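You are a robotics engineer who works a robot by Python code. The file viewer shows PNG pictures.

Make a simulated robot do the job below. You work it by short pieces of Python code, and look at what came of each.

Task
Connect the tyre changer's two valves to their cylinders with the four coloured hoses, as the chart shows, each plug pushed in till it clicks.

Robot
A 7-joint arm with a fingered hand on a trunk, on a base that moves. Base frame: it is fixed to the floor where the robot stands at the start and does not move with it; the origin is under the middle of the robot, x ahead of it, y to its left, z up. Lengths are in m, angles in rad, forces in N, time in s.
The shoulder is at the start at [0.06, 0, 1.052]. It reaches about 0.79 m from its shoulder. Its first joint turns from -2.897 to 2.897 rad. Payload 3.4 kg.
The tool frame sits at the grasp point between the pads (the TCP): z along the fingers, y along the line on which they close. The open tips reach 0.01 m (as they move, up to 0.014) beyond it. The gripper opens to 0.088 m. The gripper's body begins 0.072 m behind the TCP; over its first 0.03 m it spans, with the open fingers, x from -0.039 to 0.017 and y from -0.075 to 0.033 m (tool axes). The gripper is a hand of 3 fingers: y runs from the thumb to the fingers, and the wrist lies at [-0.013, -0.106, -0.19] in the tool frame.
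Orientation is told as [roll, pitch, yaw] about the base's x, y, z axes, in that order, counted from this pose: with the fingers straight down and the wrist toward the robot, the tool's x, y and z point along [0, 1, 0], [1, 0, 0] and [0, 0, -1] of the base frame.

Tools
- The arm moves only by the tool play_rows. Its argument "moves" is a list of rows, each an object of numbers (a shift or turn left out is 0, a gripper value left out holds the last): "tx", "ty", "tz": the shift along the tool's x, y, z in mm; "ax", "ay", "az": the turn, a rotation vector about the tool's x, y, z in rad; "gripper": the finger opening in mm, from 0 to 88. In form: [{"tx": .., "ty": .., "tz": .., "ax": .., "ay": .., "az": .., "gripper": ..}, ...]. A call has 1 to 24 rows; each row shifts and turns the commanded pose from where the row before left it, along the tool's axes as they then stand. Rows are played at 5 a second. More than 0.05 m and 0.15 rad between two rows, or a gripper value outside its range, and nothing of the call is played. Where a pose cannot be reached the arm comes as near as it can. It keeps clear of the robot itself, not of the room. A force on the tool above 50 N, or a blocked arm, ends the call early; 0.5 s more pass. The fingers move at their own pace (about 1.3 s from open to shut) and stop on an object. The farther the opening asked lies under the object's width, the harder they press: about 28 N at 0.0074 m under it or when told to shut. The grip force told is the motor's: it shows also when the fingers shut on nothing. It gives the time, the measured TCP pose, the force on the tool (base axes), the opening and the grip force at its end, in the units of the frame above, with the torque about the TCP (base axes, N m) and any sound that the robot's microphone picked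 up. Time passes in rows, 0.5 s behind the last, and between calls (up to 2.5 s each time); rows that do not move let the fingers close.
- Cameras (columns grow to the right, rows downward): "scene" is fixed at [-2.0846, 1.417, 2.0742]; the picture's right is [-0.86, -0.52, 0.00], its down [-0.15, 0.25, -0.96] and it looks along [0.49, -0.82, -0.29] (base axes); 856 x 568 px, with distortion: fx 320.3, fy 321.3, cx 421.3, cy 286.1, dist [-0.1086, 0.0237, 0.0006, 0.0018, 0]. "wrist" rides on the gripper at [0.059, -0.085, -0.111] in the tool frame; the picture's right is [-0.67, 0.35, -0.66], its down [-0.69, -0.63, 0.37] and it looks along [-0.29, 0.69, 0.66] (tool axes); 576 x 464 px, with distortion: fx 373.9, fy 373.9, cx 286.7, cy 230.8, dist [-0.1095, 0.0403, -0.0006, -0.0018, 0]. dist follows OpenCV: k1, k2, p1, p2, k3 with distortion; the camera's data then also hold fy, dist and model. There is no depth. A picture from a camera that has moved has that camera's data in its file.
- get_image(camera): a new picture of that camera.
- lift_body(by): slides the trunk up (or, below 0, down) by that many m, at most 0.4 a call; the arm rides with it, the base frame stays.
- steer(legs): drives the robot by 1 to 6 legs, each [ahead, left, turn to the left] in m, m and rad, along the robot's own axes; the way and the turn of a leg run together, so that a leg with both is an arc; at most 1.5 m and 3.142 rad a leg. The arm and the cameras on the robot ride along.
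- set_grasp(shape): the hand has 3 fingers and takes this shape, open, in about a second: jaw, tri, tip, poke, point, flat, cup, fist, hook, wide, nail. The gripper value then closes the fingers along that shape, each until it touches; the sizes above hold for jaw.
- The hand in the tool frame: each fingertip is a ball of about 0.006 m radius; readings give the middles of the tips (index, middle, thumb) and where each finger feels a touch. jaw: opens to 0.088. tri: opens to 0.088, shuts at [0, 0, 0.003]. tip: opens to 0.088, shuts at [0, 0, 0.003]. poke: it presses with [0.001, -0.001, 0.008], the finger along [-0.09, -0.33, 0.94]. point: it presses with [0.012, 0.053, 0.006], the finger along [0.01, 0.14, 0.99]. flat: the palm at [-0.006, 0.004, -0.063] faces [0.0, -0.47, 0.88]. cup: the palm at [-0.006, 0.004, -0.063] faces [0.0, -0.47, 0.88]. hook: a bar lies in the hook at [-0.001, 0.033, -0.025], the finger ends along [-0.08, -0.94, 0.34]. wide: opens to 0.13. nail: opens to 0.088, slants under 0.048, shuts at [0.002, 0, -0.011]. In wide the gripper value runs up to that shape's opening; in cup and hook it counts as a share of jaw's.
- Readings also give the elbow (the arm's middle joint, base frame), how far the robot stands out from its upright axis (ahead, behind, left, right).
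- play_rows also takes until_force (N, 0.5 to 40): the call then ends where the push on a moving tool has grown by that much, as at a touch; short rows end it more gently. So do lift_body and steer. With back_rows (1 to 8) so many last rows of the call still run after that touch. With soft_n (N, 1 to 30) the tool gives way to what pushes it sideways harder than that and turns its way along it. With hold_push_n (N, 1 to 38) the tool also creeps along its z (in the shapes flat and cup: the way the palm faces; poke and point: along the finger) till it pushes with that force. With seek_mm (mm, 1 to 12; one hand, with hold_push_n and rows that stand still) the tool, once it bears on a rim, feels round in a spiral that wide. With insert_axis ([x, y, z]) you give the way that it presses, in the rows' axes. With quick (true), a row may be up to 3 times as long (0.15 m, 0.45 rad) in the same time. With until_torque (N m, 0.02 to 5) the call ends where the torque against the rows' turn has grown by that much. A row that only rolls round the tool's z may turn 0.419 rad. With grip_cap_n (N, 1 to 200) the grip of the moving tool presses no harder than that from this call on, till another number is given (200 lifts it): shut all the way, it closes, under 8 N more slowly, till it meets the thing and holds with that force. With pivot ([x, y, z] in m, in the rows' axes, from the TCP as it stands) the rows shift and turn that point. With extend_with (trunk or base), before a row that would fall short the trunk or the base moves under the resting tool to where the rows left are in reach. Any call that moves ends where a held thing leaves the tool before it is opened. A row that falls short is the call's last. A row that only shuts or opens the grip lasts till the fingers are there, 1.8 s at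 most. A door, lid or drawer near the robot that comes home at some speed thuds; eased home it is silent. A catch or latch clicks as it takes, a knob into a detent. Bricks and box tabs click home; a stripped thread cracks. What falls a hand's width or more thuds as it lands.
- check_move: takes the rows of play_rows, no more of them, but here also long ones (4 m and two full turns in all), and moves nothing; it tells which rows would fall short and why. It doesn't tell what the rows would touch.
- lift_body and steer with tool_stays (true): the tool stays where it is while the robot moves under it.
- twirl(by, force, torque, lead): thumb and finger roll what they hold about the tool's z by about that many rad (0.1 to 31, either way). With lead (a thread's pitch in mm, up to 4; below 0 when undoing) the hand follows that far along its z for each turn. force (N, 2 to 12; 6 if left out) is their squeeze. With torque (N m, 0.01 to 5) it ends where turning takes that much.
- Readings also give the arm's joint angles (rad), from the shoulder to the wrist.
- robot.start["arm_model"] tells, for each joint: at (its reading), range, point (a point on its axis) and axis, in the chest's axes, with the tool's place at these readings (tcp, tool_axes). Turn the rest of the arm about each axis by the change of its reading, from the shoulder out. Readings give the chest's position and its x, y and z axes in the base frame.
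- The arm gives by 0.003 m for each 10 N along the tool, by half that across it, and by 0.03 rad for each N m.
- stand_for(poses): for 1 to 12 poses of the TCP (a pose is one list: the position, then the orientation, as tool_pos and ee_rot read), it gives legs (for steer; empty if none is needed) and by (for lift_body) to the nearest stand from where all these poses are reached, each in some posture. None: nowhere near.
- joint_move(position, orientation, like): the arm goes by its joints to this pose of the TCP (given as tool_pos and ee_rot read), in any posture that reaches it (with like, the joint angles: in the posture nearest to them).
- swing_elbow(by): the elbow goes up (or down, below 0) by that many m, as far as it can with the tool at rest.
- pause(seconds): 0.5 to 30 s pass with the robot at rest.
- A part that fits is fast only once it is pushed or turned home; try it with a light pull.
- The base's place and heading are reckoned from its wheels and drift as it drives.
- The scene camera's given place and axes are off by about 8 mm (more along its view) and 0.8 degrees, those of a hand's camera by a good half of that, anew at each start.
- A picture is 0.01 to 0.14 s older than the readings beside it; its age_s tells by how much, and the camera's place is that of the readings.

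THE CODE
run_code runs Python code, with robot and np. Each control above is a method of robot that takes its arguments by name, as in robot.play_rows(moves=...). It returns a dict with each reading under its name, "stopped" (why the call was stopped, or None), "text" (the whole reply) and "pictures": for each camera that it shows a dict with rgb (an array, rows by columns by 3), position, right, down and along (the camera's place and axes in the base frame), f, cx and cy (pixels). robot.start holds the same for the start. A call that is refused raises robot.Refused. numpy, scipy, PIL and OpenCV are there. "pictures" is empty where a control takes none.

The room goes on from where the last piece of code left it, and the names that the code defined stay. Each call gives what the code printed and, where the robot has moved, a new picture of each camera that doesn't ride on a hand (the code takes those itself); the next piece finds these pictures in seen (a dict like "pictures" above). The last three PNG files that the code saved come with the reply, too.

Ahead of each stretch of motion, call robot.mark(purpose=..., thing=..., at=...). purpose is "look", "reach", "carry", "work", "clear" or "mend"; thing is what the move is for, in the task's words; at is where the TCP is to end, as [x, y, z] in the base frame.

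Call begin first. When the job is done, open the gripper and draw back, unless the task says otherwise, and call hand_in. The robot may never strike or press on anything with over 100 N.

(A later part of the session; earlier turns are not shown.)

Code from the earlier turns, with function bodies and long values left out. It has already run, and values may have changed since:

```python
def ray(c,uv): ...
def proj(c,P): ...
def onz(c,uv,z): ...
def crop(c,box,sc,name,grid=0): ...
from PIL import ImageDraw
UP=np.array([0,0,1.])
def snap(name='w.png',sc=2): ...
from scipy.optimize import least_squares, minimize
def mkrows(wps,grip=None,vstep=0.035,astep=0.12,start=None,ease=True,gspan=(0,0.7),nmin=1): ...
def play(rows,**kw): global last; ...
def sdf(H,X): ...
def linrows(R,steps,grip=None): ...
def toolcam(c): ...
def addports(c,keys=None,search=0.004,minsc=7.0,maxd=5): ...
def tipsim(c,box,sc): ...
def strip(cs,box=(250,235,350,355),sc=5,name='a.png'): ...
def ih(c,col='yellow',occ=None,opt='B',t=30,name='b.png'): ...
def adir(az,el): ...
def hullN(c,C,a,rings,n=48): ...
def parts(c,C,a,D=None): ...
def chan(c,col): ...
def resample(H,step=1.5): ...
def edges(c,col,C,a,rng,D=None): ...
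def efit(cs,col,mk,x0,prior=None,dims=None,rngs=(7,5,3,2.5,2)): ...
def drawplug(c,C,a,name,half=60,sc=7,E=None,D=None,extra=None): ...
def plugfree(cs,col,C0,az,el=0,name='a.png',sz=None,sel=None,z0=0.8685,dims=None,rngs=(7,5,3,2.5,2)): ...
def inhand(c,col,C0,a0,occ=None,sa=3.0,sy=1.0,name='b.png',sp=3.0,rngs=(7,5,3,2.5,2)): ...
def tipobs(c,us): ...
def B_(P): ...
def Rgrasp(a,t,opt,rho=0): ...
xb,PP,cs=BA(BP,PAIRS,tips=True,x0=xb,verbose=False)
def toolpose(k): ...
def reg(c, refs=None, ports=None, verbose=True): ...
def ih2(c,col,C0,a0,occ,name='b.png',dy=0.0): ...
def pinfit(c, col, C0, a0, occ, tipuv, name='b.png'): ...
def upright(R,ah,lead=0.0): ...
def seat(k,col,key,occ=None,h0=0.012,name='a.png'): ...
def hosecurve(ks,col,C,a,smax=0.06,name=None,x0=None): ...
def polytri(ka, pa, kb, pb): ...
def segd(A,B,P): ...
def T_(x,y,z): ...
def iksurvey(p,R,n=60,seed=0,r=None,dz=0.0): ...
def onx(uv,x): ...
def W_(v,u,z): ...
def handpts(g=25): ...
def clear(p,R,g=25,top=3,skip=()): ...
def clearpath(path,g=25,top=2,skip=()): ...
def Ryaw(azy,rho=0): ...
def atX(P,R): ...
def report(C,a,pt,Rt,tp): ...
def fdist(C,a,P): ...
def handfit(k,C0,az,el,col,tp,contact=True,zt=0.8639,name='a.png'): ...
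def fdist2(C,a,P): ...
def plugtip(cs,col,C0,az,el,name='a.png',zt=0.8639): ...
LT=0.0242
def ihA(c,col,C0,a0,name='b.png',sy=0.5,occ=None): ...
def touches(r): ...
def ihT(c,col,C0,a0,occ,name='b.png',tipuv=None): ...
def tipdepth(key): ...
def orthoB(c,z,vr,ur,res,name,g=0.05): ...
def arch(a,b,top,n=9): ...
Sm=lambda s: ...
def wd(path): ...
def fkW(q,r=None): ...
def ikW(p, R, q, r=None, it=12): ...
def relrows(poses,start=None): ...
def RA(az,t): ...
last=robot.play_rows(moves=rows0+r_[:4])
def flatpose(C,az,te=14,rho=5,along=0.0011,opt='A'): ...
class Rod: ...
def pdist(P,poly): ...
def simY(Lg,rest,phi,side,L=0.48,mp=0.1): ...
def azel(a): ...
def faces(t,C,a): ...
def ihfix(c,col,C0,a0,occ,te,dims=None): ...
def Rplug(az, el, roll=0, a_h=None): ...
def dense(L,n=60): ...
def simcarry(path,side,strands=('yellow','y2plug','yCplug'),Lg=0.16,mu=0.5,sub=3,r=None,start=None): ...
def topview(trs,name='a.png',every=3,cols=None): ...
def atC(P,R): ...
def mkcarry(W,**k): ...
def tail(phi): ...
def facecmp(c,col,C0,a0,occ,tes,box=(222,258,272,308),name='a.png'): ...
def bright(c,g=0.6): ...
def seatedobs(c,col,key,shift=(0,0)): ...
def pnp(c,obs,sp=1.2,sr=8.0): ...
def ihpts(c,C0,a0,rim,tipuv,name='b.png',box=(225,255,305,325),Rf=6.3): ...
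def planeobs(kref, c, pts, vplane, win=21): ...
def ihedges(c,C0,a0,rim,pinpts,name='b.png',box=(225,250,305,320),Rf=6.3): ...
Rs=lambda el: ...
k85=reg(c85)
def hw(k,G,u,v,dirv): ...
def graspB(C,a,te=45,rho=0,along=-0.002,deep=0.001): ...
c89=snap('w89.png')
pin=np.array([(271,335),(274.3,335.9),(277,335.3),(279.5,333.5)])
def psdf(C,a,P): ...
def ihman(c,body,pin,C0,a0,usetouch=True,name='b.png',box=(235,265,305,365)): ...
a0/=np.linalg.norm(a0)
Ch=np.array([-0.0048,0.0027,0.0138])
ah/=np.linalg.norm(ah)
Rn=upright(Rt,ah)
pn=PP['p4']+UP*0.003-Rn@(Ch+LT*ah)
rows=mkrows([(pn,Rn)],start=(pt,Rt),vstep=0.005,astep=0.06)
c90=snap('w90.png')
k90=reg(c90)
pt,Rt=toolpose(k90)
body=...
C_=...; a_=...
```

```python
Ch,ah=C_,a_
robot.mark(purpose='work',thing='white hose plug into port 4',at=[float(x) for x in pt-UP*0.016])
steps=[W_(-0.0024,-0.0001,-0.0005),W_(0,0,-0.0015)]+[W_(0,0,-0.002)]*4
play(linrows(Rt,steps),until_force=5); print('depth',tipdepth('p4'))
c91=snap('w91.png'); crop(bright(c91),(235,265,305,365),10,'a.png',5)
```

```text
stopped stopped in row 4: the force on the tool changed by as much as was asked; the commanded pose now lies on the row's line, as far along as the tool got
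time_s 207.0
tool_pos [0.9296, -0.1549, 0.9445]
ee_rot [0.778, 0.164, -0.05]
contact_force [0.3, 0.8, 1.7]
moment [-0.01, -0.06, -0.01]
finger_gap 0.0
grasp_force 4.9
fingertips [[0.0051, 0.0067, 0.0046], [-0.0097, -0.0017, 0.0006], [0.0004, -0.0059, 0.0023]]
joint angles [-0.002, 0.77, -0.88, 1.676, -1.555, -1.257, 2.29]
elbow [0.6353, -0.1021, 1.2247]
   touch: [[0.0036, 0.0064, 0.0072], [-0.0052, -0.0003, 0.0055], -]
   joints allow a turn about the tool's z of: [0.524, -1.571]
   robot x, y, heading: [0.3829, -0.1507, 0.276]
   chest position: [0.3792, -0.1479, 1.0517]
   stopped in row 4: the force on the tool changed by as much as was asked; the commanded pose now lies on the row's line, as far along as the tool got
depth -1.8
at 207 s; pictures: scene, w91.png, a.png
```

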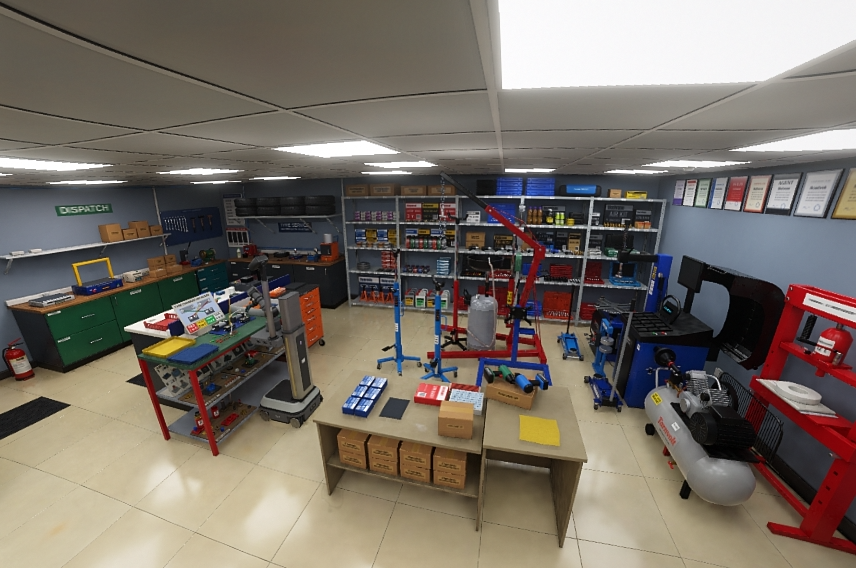

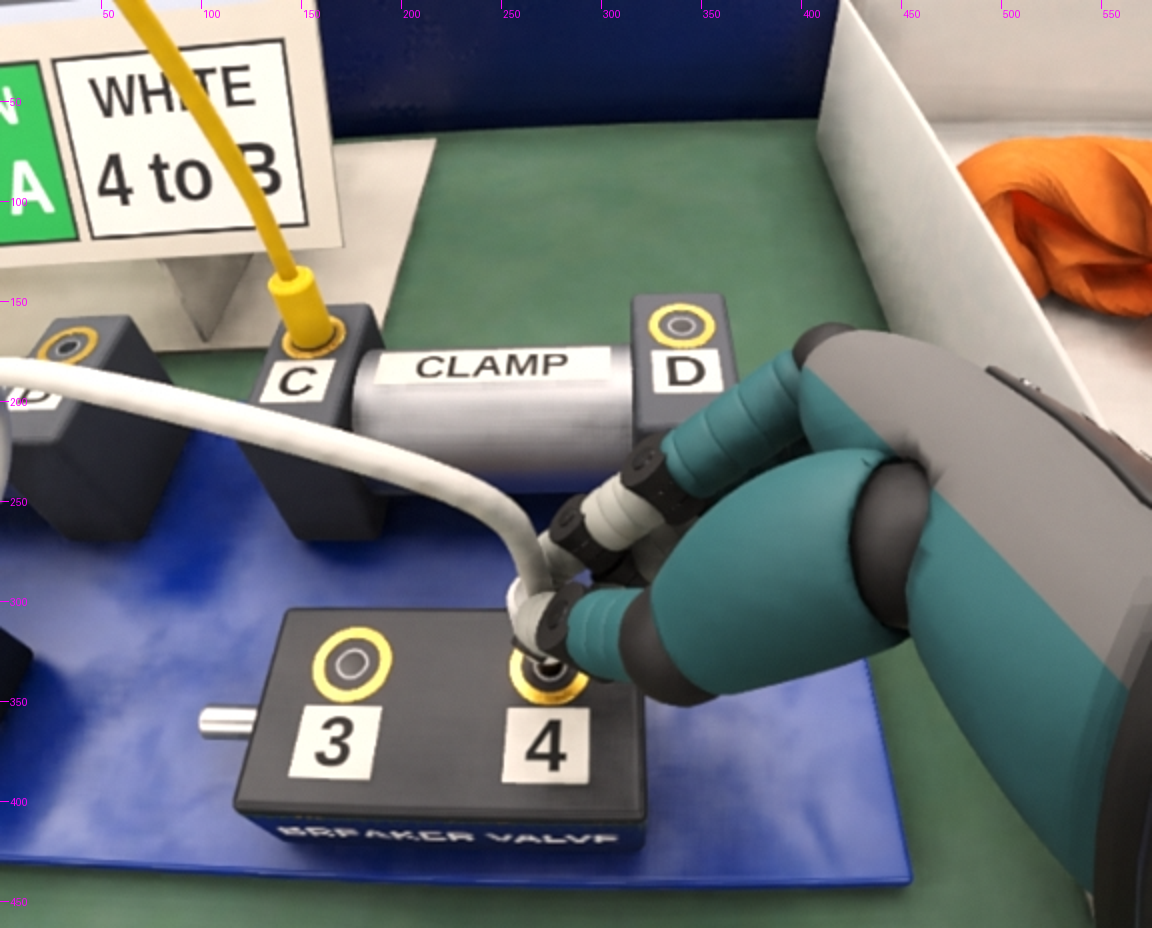

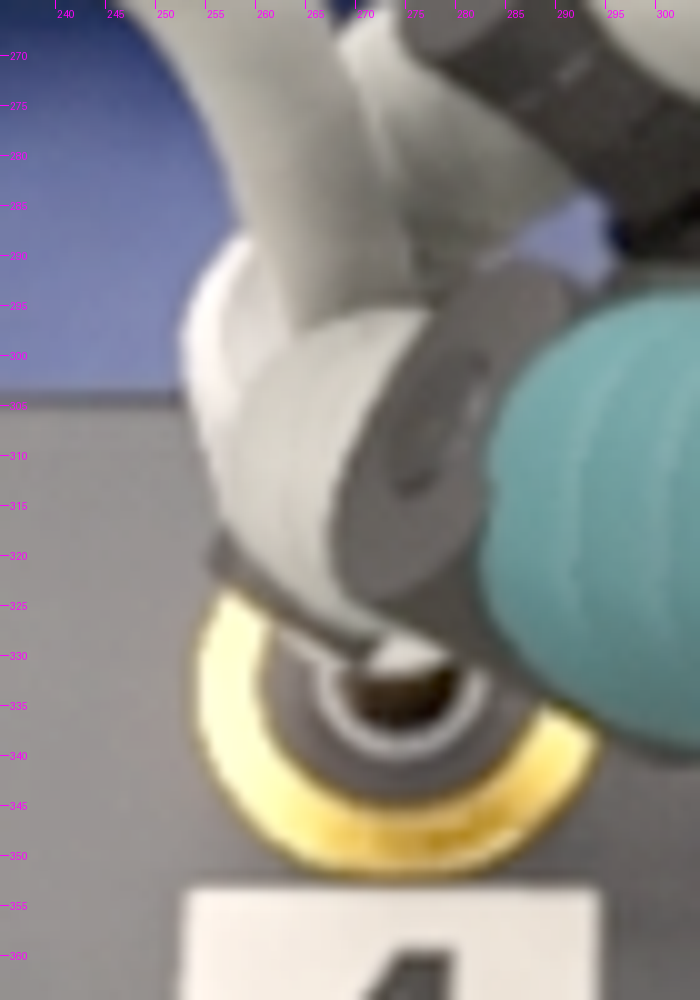

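```python
addports(c91,['p3','D'],maxd=12); k91=reg(c91); pt,Rt=toolpose(k91); print(proj(k91,PP['p4']))
play(linrows(Rt,[W_(-0.0003,0,0.002),W_(-0.0012,0,0)])+[{},{}]); print('depth',tipdepth('p4'))
c92=snap('w92.png'); addports(c92,['p3','D'],maxd=12); k92=reg(c92); pt,Rt=toolpose(k92); print(proj(k92,PP['p4']))
crop(bright(c92),(235,265,305,365),10,'a.png',5)
```

```text
p3 [175.8 331.4] [-1.4 -2.8] 8.92 9.9 True
D [340.4 162.3] [-1.4 -2.2] 8.93 10.1 True
reg [-0.7 -1.3 -0.3 -0.4  2.2  0.9] [343, 135, 72, 51] 2 tool [ 0.9301 -0.1555  0.9464] read [ 0.9296 -0.1549  0.9445]
[274.57685743 332.2140246 ]
stopped None
time_s 208.1
tool_pos [0.9269, -0.1538, 0.9472]
ee_rot [0.781, 0.168, -0.049]
contact_force [-0.4, -0.3, -1.3]
moment [-0.04, -0.04, -0.01]
finger_gap 0.0
grasp_force 5.0
fingertips [[0.0051, 0.0067, 0.0046], [-0.0097, -0.0017, 0.0006], [0.0004, -0.0059, 0.0023]]
joint angles [-0.003, 0.763, -0.883, 1.679, -1.56, -1.262, 2.295]
elbow [0.6322, -0.1043, 1.2248]
   mean force: [0.03, -0.06, -0.35]
   touch: [[0.0029, 0.0072, 0.0077], [-0.0051, -0.0001, 0.0052], [-0.0019, -0.0033, 0.003]]
   joints allow a turn about the tool's z of: [0.524, -1.745]
   robot x, y, heading: [0.3829, -0.1507, 0.276]
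   chest position: [0.3793, -0.1479, 1.0518]
depth -4.5
p3 [178.5 329.9] [ 0.3 -1.8] 8.81 10.0 True
D [340.9 162.5] [-1.5  0. ] 8.78 10.1 True
reg [-0.4 -0.5  0.5  0.1 -0.1  0. ] [257, 336, 151, 74] 2 tool [ 0.9296 -0.155   0.9472] read [ 0.9269 -0.1538  0.9472]
[276.25501147 332.20612922]
at 208 s; pictures: scene, w92.png, a.png
```

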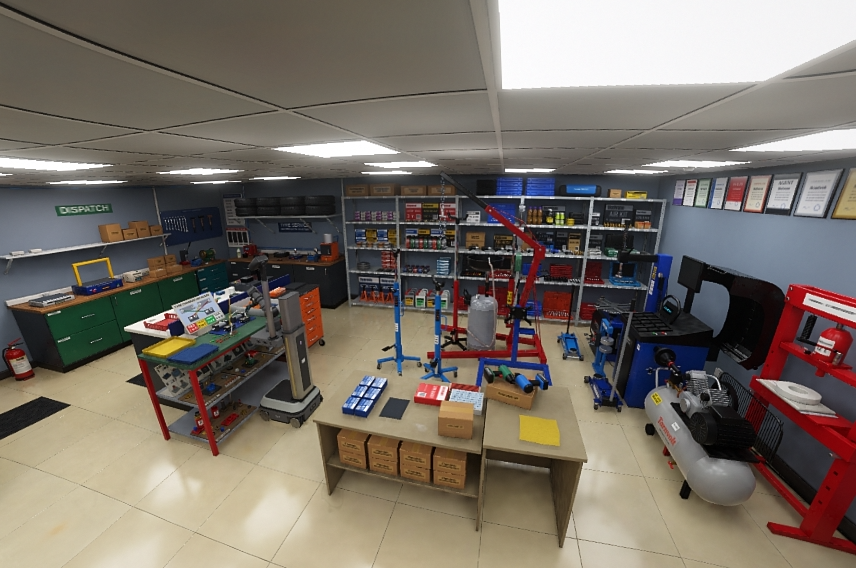

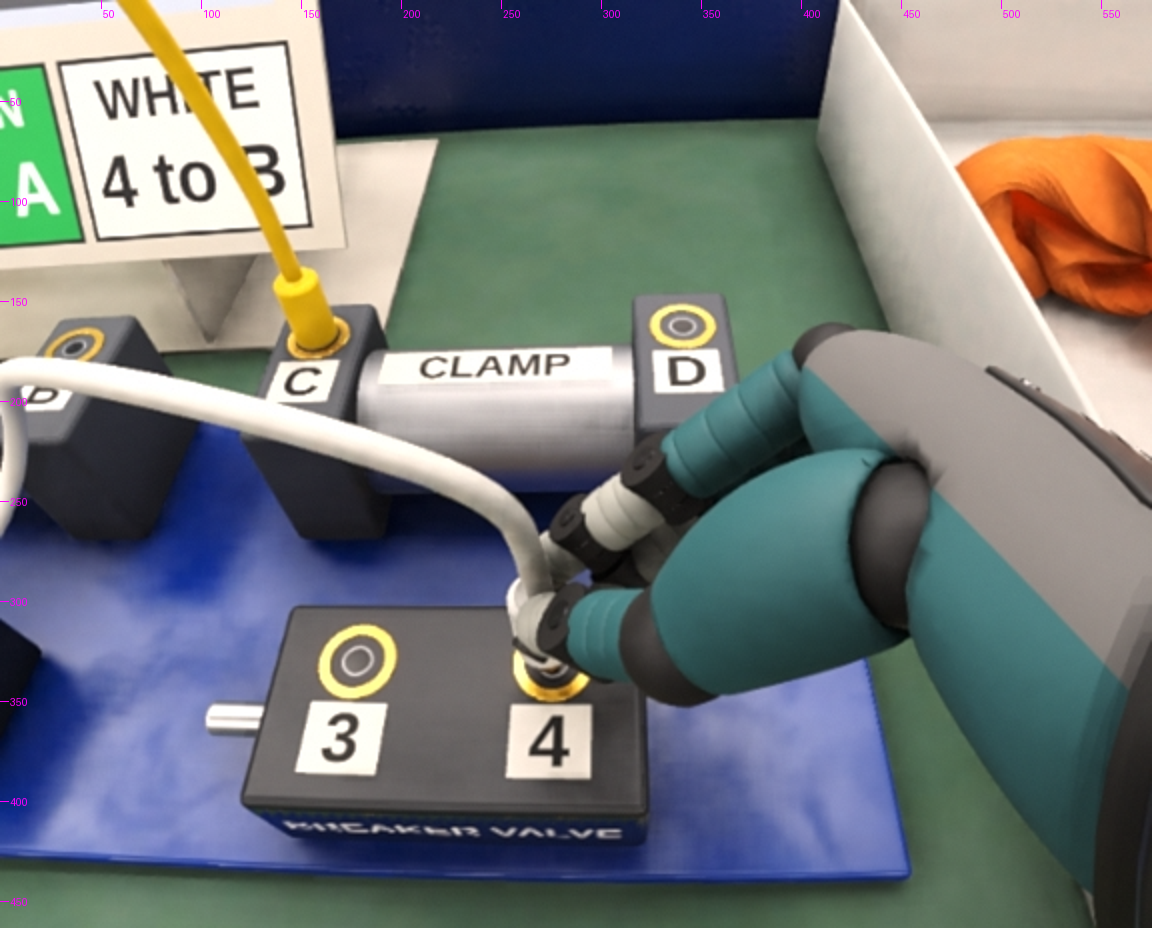

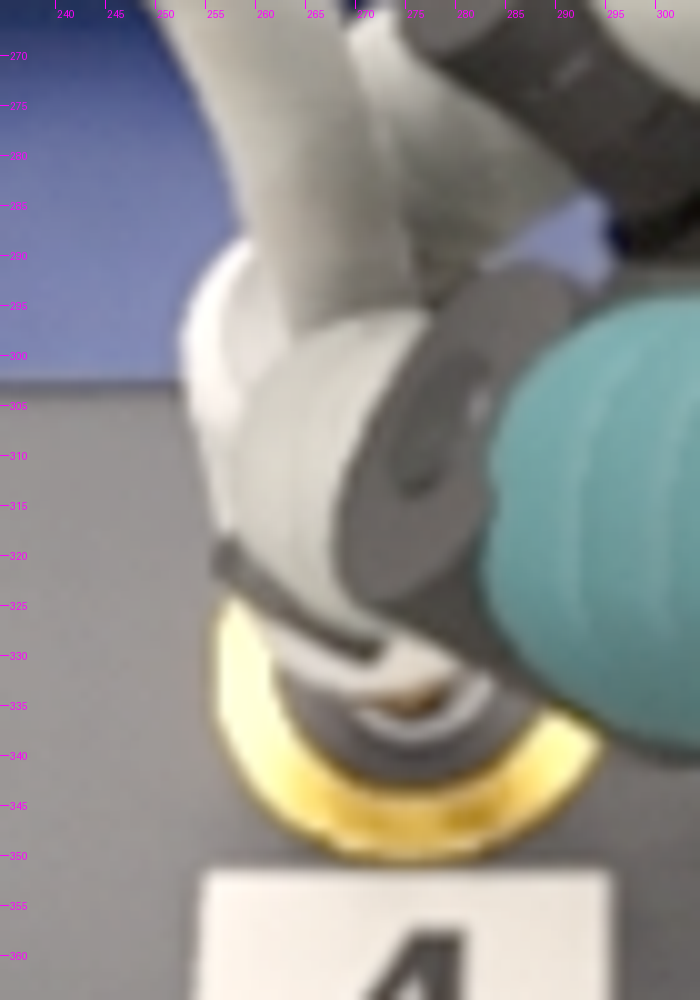

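```python
steps=[W_(0.0006,-0.0002,-0.001),W_(0,0,-0.0015)]+[W_(0,0,-0.002)]*3
play(linrows(Rt,steps),until_force=5); print('depth',tipdepth('p4'))
c93=snap('w93.png'); crop(bright(c93),(235,265,305,365),10,'a.png',5)
```

```text
stopped stopped in row 5: the force on the tool changed by as much as was asked; the commanded pose now lies on the row's line, as far along as the tool got
time_s 209.5
tool_pos [0.9275, -0.1542, 0.9448]
ee_rot [0.785, 0.17, -0.048]
contact_force [0.7, 0.3, 2.5]
moment [0.03, -0.01, 0.01]
finger_gap 0.0
grasp_force 5.6
fingertips [[0.0051, 0.0067, 0.0046], [-0.0097, -0.0017, 0.0006], [0.0004, -0.0059, 0.0023]]
joint angles [0.002, 0.768, -0.878, 1.679, -1.557, -1.262, 2.292]
elbow [0.6318, -0.1023, 1.224]
   touch: [[0.0033, 0.0075, 0.0066], [-0.0045, -0.0017, 0.0045], [-0.0015, -0.0032, 0.0043]]
   joints allow a turn about the tool's z of: [0.524, -1.745]
   robot x, y, heading: [0.3829, -0.1507, 0.276]
   chest position: [0.3792, -0.1479, 1.0517]
   stopped in row 5: the force on the tool changed by as much as was asked; the commanded pose now lies on the row's line, as far along as the tool got
depth -2.2
at 210 s; pictures: scene, w93.png, a.png
```

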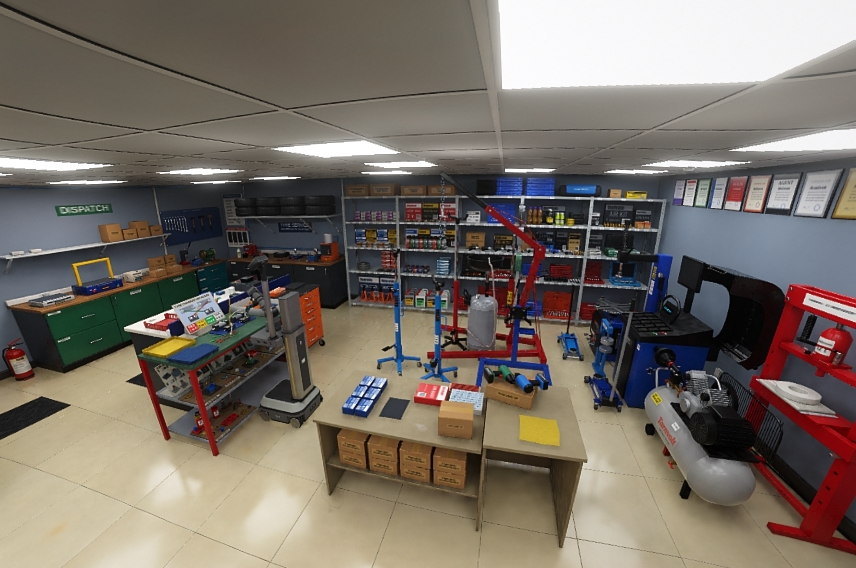

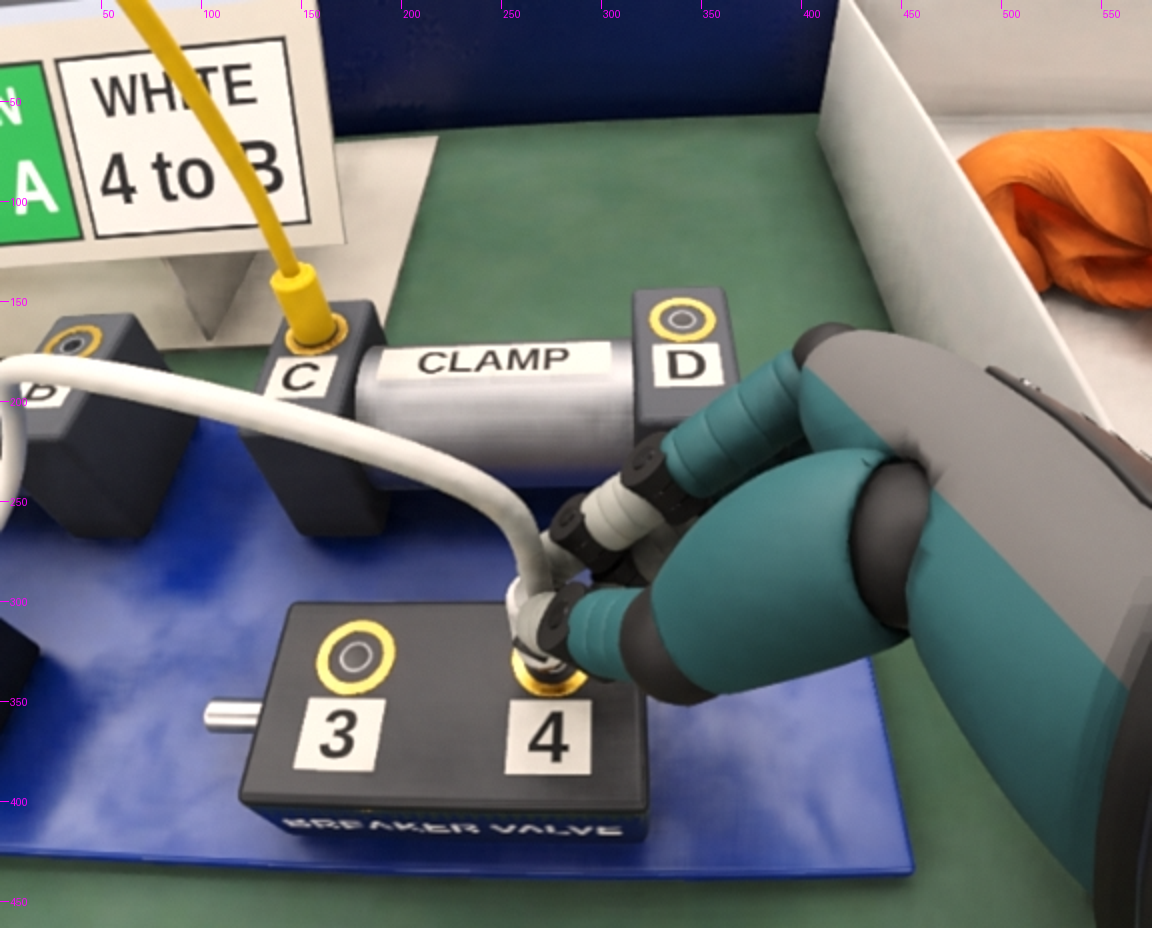

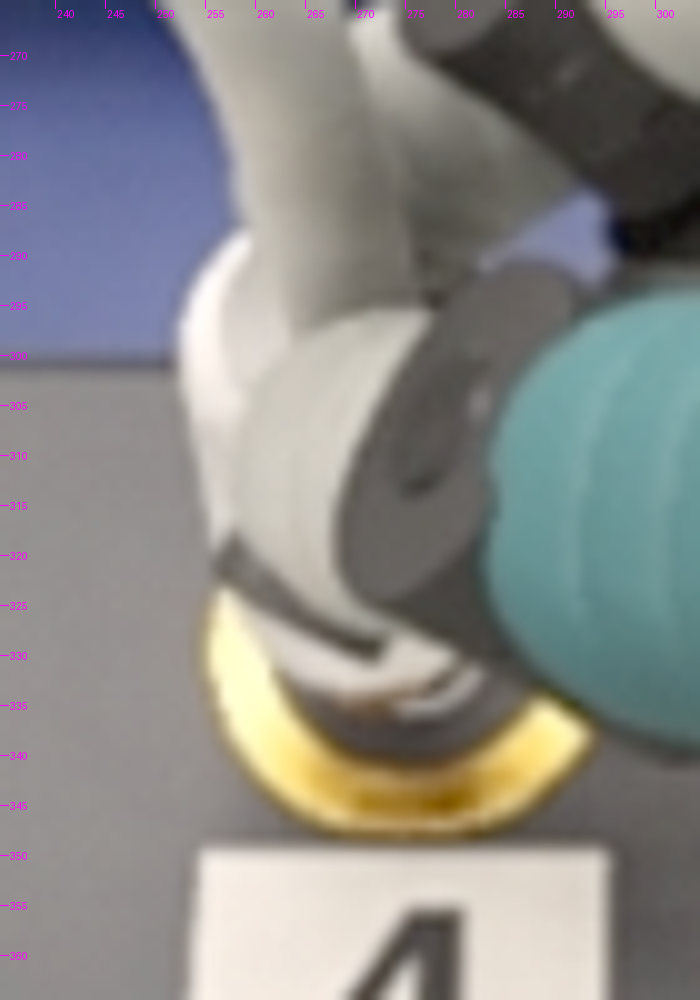

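```python
play(linrows(Rt,[W_(0.0003,0,0.0013),W_(0.0010,0,0)])+[{}]); print('depth',tipdepth('p4'))
c94=snap(None); crop(bright(c94),(235,265,305,365),10,'a.png',5)
```

```text
stopped None
time_s 210.4
tool_pos [0.9291, -0.1535, 0.945]
ee_rot [0.785, 0.169, -0.049]
contact_force [-0.3, -0.4, -0.2]
moment [-0.02, 0.03, 0.02]
finger_gap 0.0
grasp_force 5.1
fingertips [[0.0051, 0.0067, 0.0046], [-0.0097, -0.0017, 0.0006], [0.0004, -0.0059, 0.0023]]
joint angles [0.003, 0.771, -0.876, 1.672, -1.559, -1.262, 2.297]
elbow [0.635, -0.1011, 1.2227]
   touch: [[0.0026, 0.0084, 0.0071], [-0.005, -0.0008, 0.0053], [-0.0019, -0.0024, 0.0053]]
   joints allow a turn about the tool's z of: [0.524, -1.571]
   robot x, y, heading: [0.3829, -0.1507, 0.276]
   chest position: [0.3793, -0.1479, 1.0518]
depth -2.4
at 210 s; pictures: scene, a.png
```

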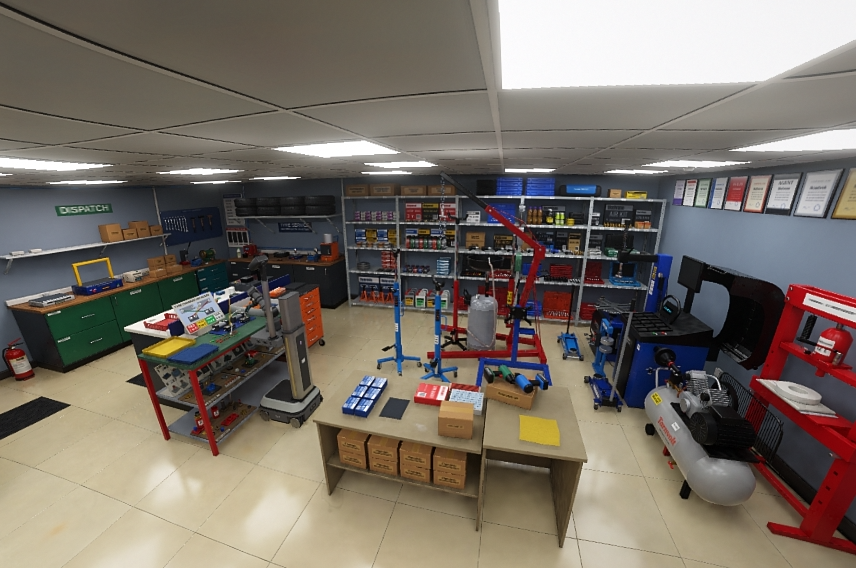

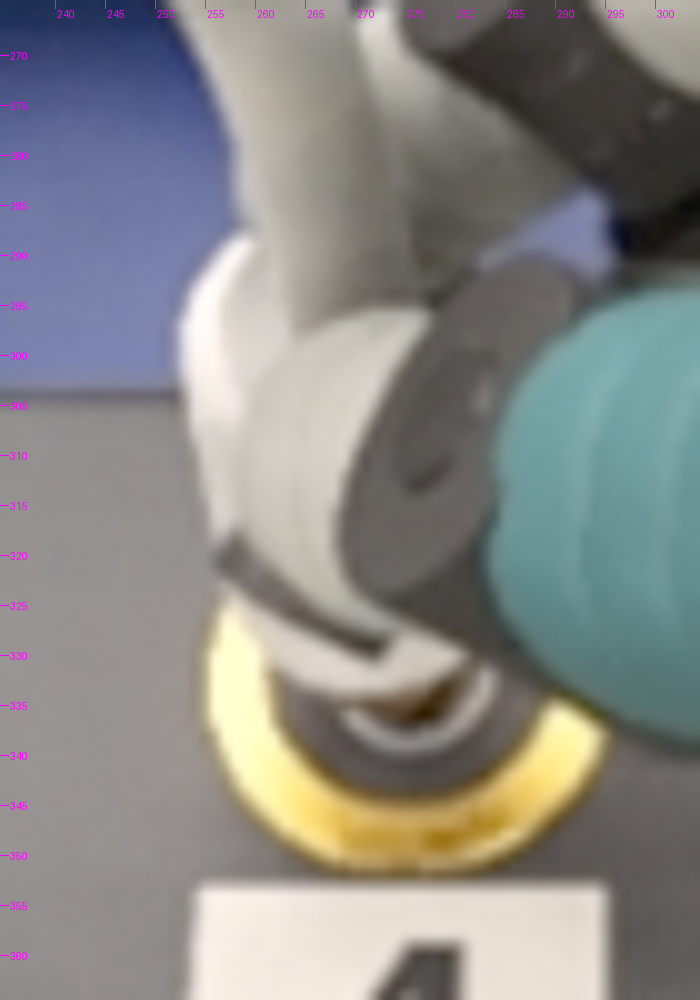

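```python
steps=[W_(0,-0.0009,0),W_(0,0,0),W_(0,0,-0.0015)]+[W_(0,0,-0.002)]*3
play(linrows(Rt,steps),until_force=5); print('depth',tipdepth('p4'))
c95=snap(None); crop(bright(c95),(235,265,305,365),10,'a.png',5)
```

```text
stopped stopped in row 6: the force on the tool changed by as much as was asked; the commanded pose now lies on the row's line, as far along as the tool got
time_s 212.4
tool_pos [0.9289, -0.1558, 0.9387]
ee_rot [0.783, 0.172, -0.047]
contact_force [0.9, 0.3, -2.6]
moment [-0.04, -0.01, 0.01]
finger_gap 0.0
grasp_force 5.1
fingertips [[0.0051, 0.0067, 0.0046], [-0.0097, -0.0017, 0.0006], [0.0004, -0.0059, 0.0023]]
joint angles [0.01, 0.78, -0.867, 1.674, -1.552, -1.258, 2.285]
elbow [0.6325, -0.0999, 1.221]
   touch: [[0.0026, 0.0084, 0.0066], -, [-0.0033, -0.0025, 0.0044]]
   joints allow a turn about the tool's z of: [0.524, -1.571]
   robot x, y, heading: [0.3829, -0.1507, 0.276]
   chest position: [0.3795, -0.1479, 1.0517]
   stopped in row 6: the force on the tool changed by as much as was asked; the commanded pose now lies on the row's line, as far along as the tool got
depth 4.0
at 212 s; pictures: scene, a.png
```

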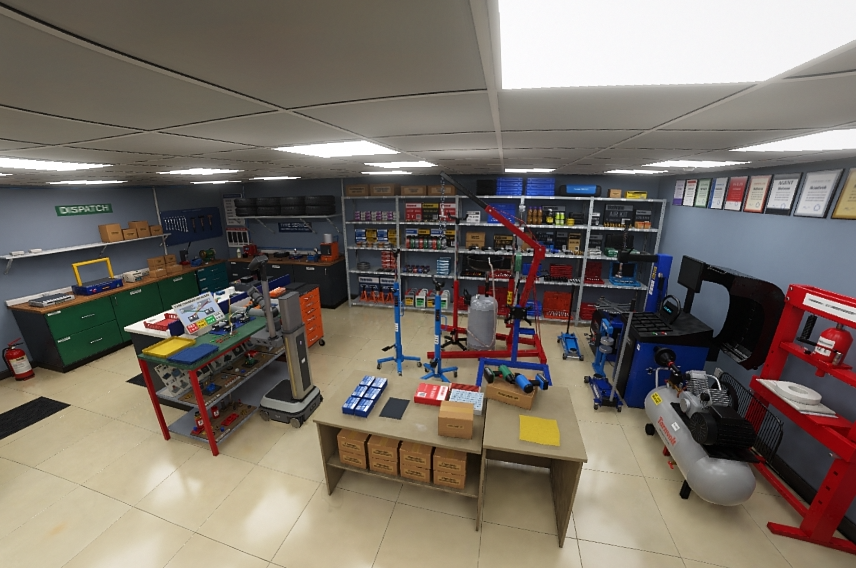

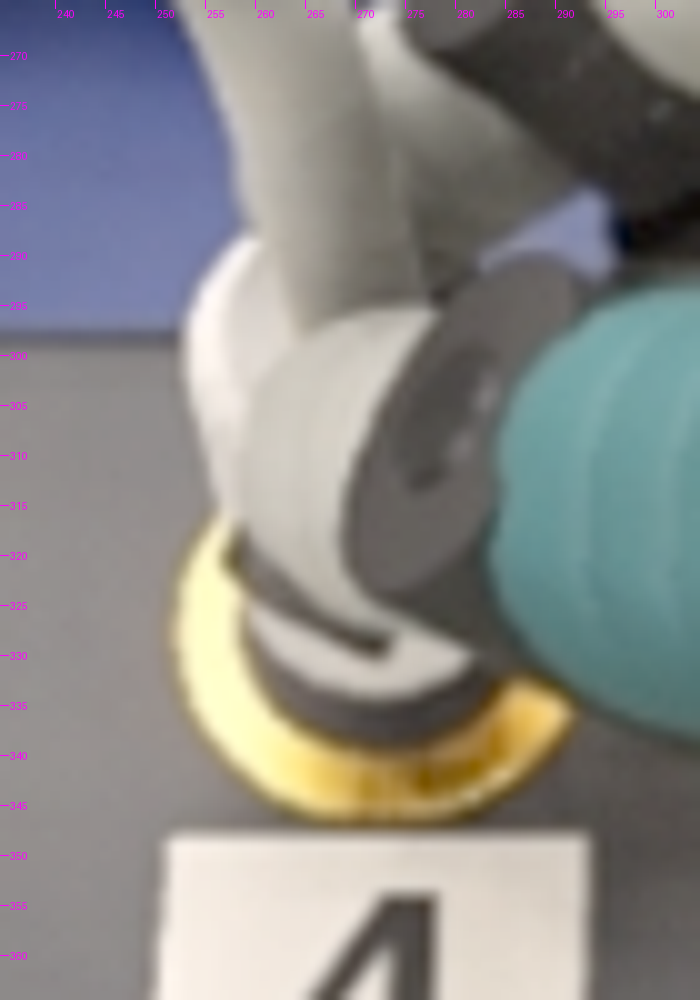

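```python
play(linrows(Rt,[W_(0,0,-0.0015)]*8)+[{},{}],until_force=20); print('depth',tipdepth('p4')+2.2)
c96=snap(None); crop(bright(c96),(235,265,305,365),10,'a.png',5)
```

```text
stopped None
time_s 214.6
tool_pos [0.9286, -0.1537, 0.9314]
ee_rot [0.786, 0.168, -0.049]
contact_force [0.8, 0.3, 9.6]
moment [0.01, -0.09, 0.01]
finger_gap 0.0
grasp_force 5.5
fingertips [[0.0051, 0.0067, 0.0046], [-0.0099, -0.0002, 0.0019], [0.0002, -0.0053, 0.002]]
joint angles [0.016, 0.794, -0.855, 1.676, -1.534, -1.251, 2.269]
elbow [0.6368, -0.1042, 1.2185]
   mean force: [0.25, -0.34, 9.84]
   touch: [[0.004, 0.008, 0.007], -, [-0.0008, -0.0029, 0.0048]]
   joints allow a turn about the tool's z of: [0.524, -1.571]
   robot x, y, heading: [0.3829, -0.1507, 0.276]
   chest position: [0.3783, -0.1471, 1.0532]
   heard: snap
depth 13.399999999999999
at 215 s; pictures: scene, a.png
```

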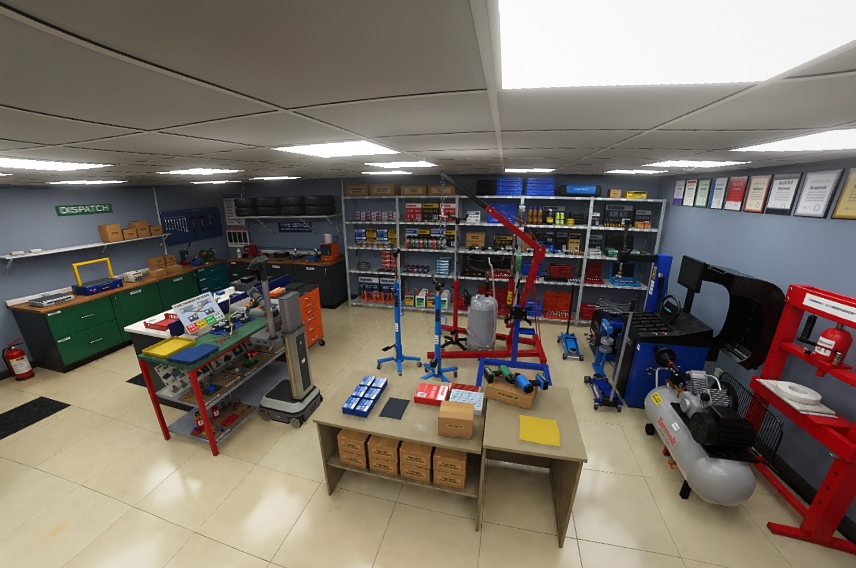

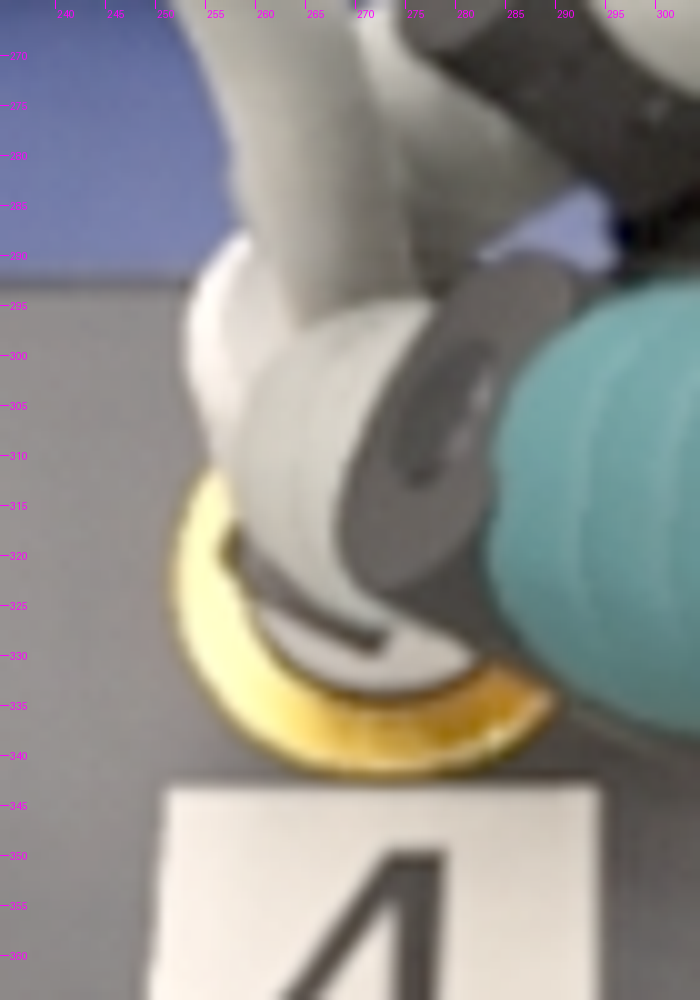

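```python
play(linrows(Rt,[W_(0,0,0.0025)]*4)+[{},{}]); print('depth',tipdepth('p4')+2.2)
c97=snap('w97.png'); crop(bright(c97),(235,265,305,365),10,'a.png',5)
```

```text
stopped None
time_s 215.9
tool_pos [0.9281, -0.1545, 0.9357]
ee_rot [0.78, 0.176, -0.048]
contact_force [-0.5, 0.1, -9.6]
moment [-0.07, 0.01, 0.0]
finger_gap 0.0
grasp_force 5.0
fingertips [[0.0051, 0.008, 0.0051], [-0.0099, -0.0002, 0.0019], [0.0002, -0.0053, 0.002]]
joint angles [0.007, 0.784, -0.864, 1.679, -1.552, -1.25, 2.281]
elbow [0.6357, -0.1005, 1.2224]
   mean force: [0.15, -0.38, -8.92]
   touch: [[0.0024, 0.0073, 0.0084], -, -]
   joints allow a turn about the tool's z of: [0.524, -1.571]
   robot x, y, heading: [0.3829, -0.1507, 0.276]
   chest position: [0.3802, -0.1471, 1.0523]
depth 9.2
at 216 s; pictures: scene, w97.png, a.png
```

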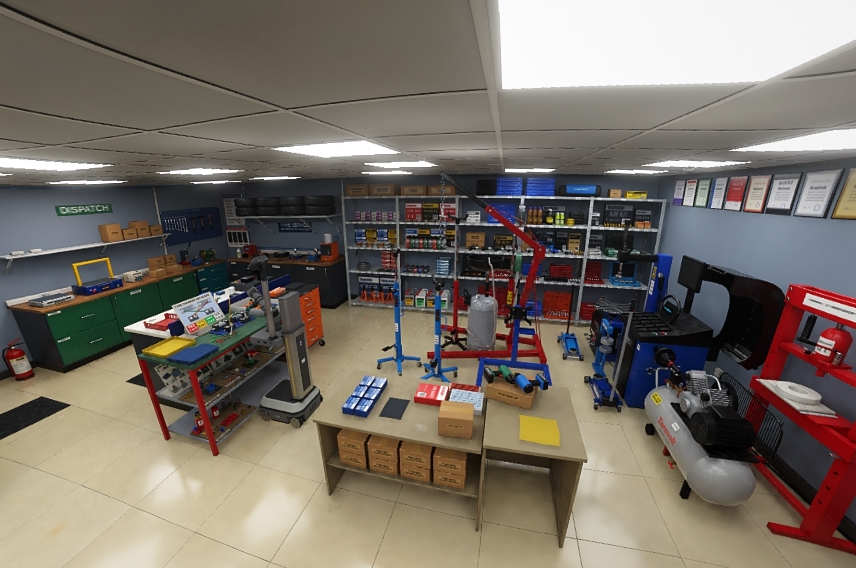

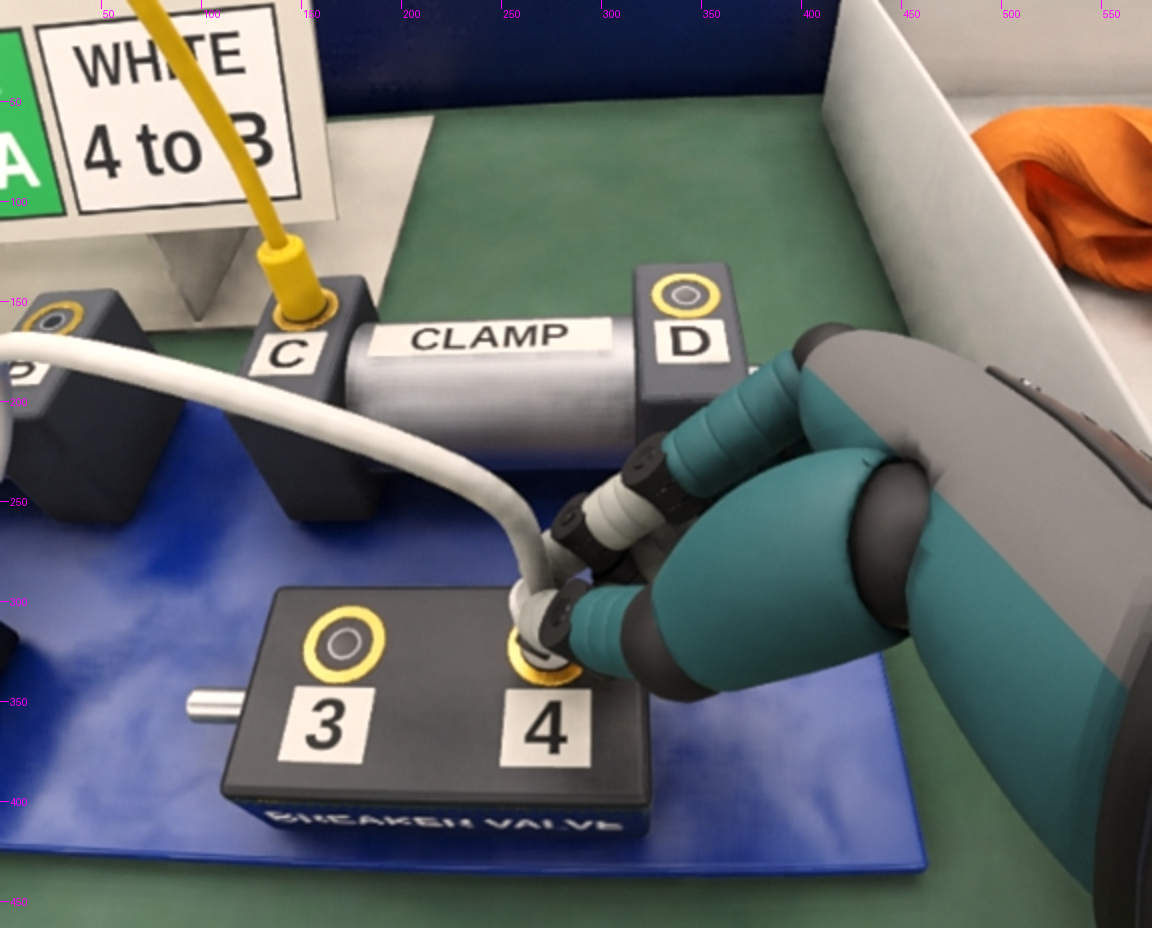

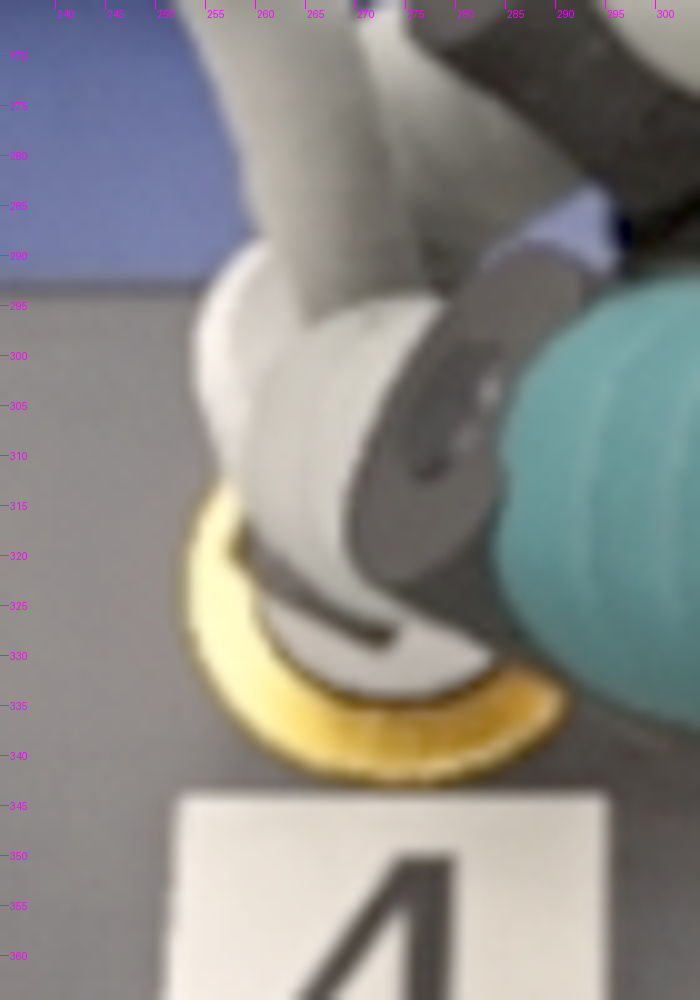

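```python
s=seen['scene']; crop(s,(200,285,285,350),12,'c.png',10)
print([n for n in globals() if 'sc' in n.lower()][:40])
# second plug as seen earlier
for z in (0.87,0.88,0.89): print(z,B_(onz(k85,np.array([341.,64.]),z)),B_(onz(k85,np.array([336.5,53.]),z-0.012)))
C0=onz(k85,np.array([341.,63.]),0.88)
Cq,azq,elq=plugfree(k85,'white',C0,125+16,-30,name='a.png',rngs=(3,2.5,2)); print(B_(Cq),azq-16,elq)
```

```text
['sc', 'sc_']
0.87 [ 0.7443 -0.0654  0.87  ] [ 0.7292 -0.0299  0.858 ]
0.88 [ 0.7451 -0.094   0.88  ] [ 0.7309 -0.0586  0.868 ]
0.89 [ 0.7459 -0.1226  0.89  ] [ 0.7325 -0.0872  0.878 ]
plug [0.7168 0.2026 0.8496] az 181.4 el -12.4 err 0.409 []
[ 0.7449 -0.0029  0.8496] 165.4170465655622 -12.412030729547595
at 216 s; pictures: c.png, a.png
```

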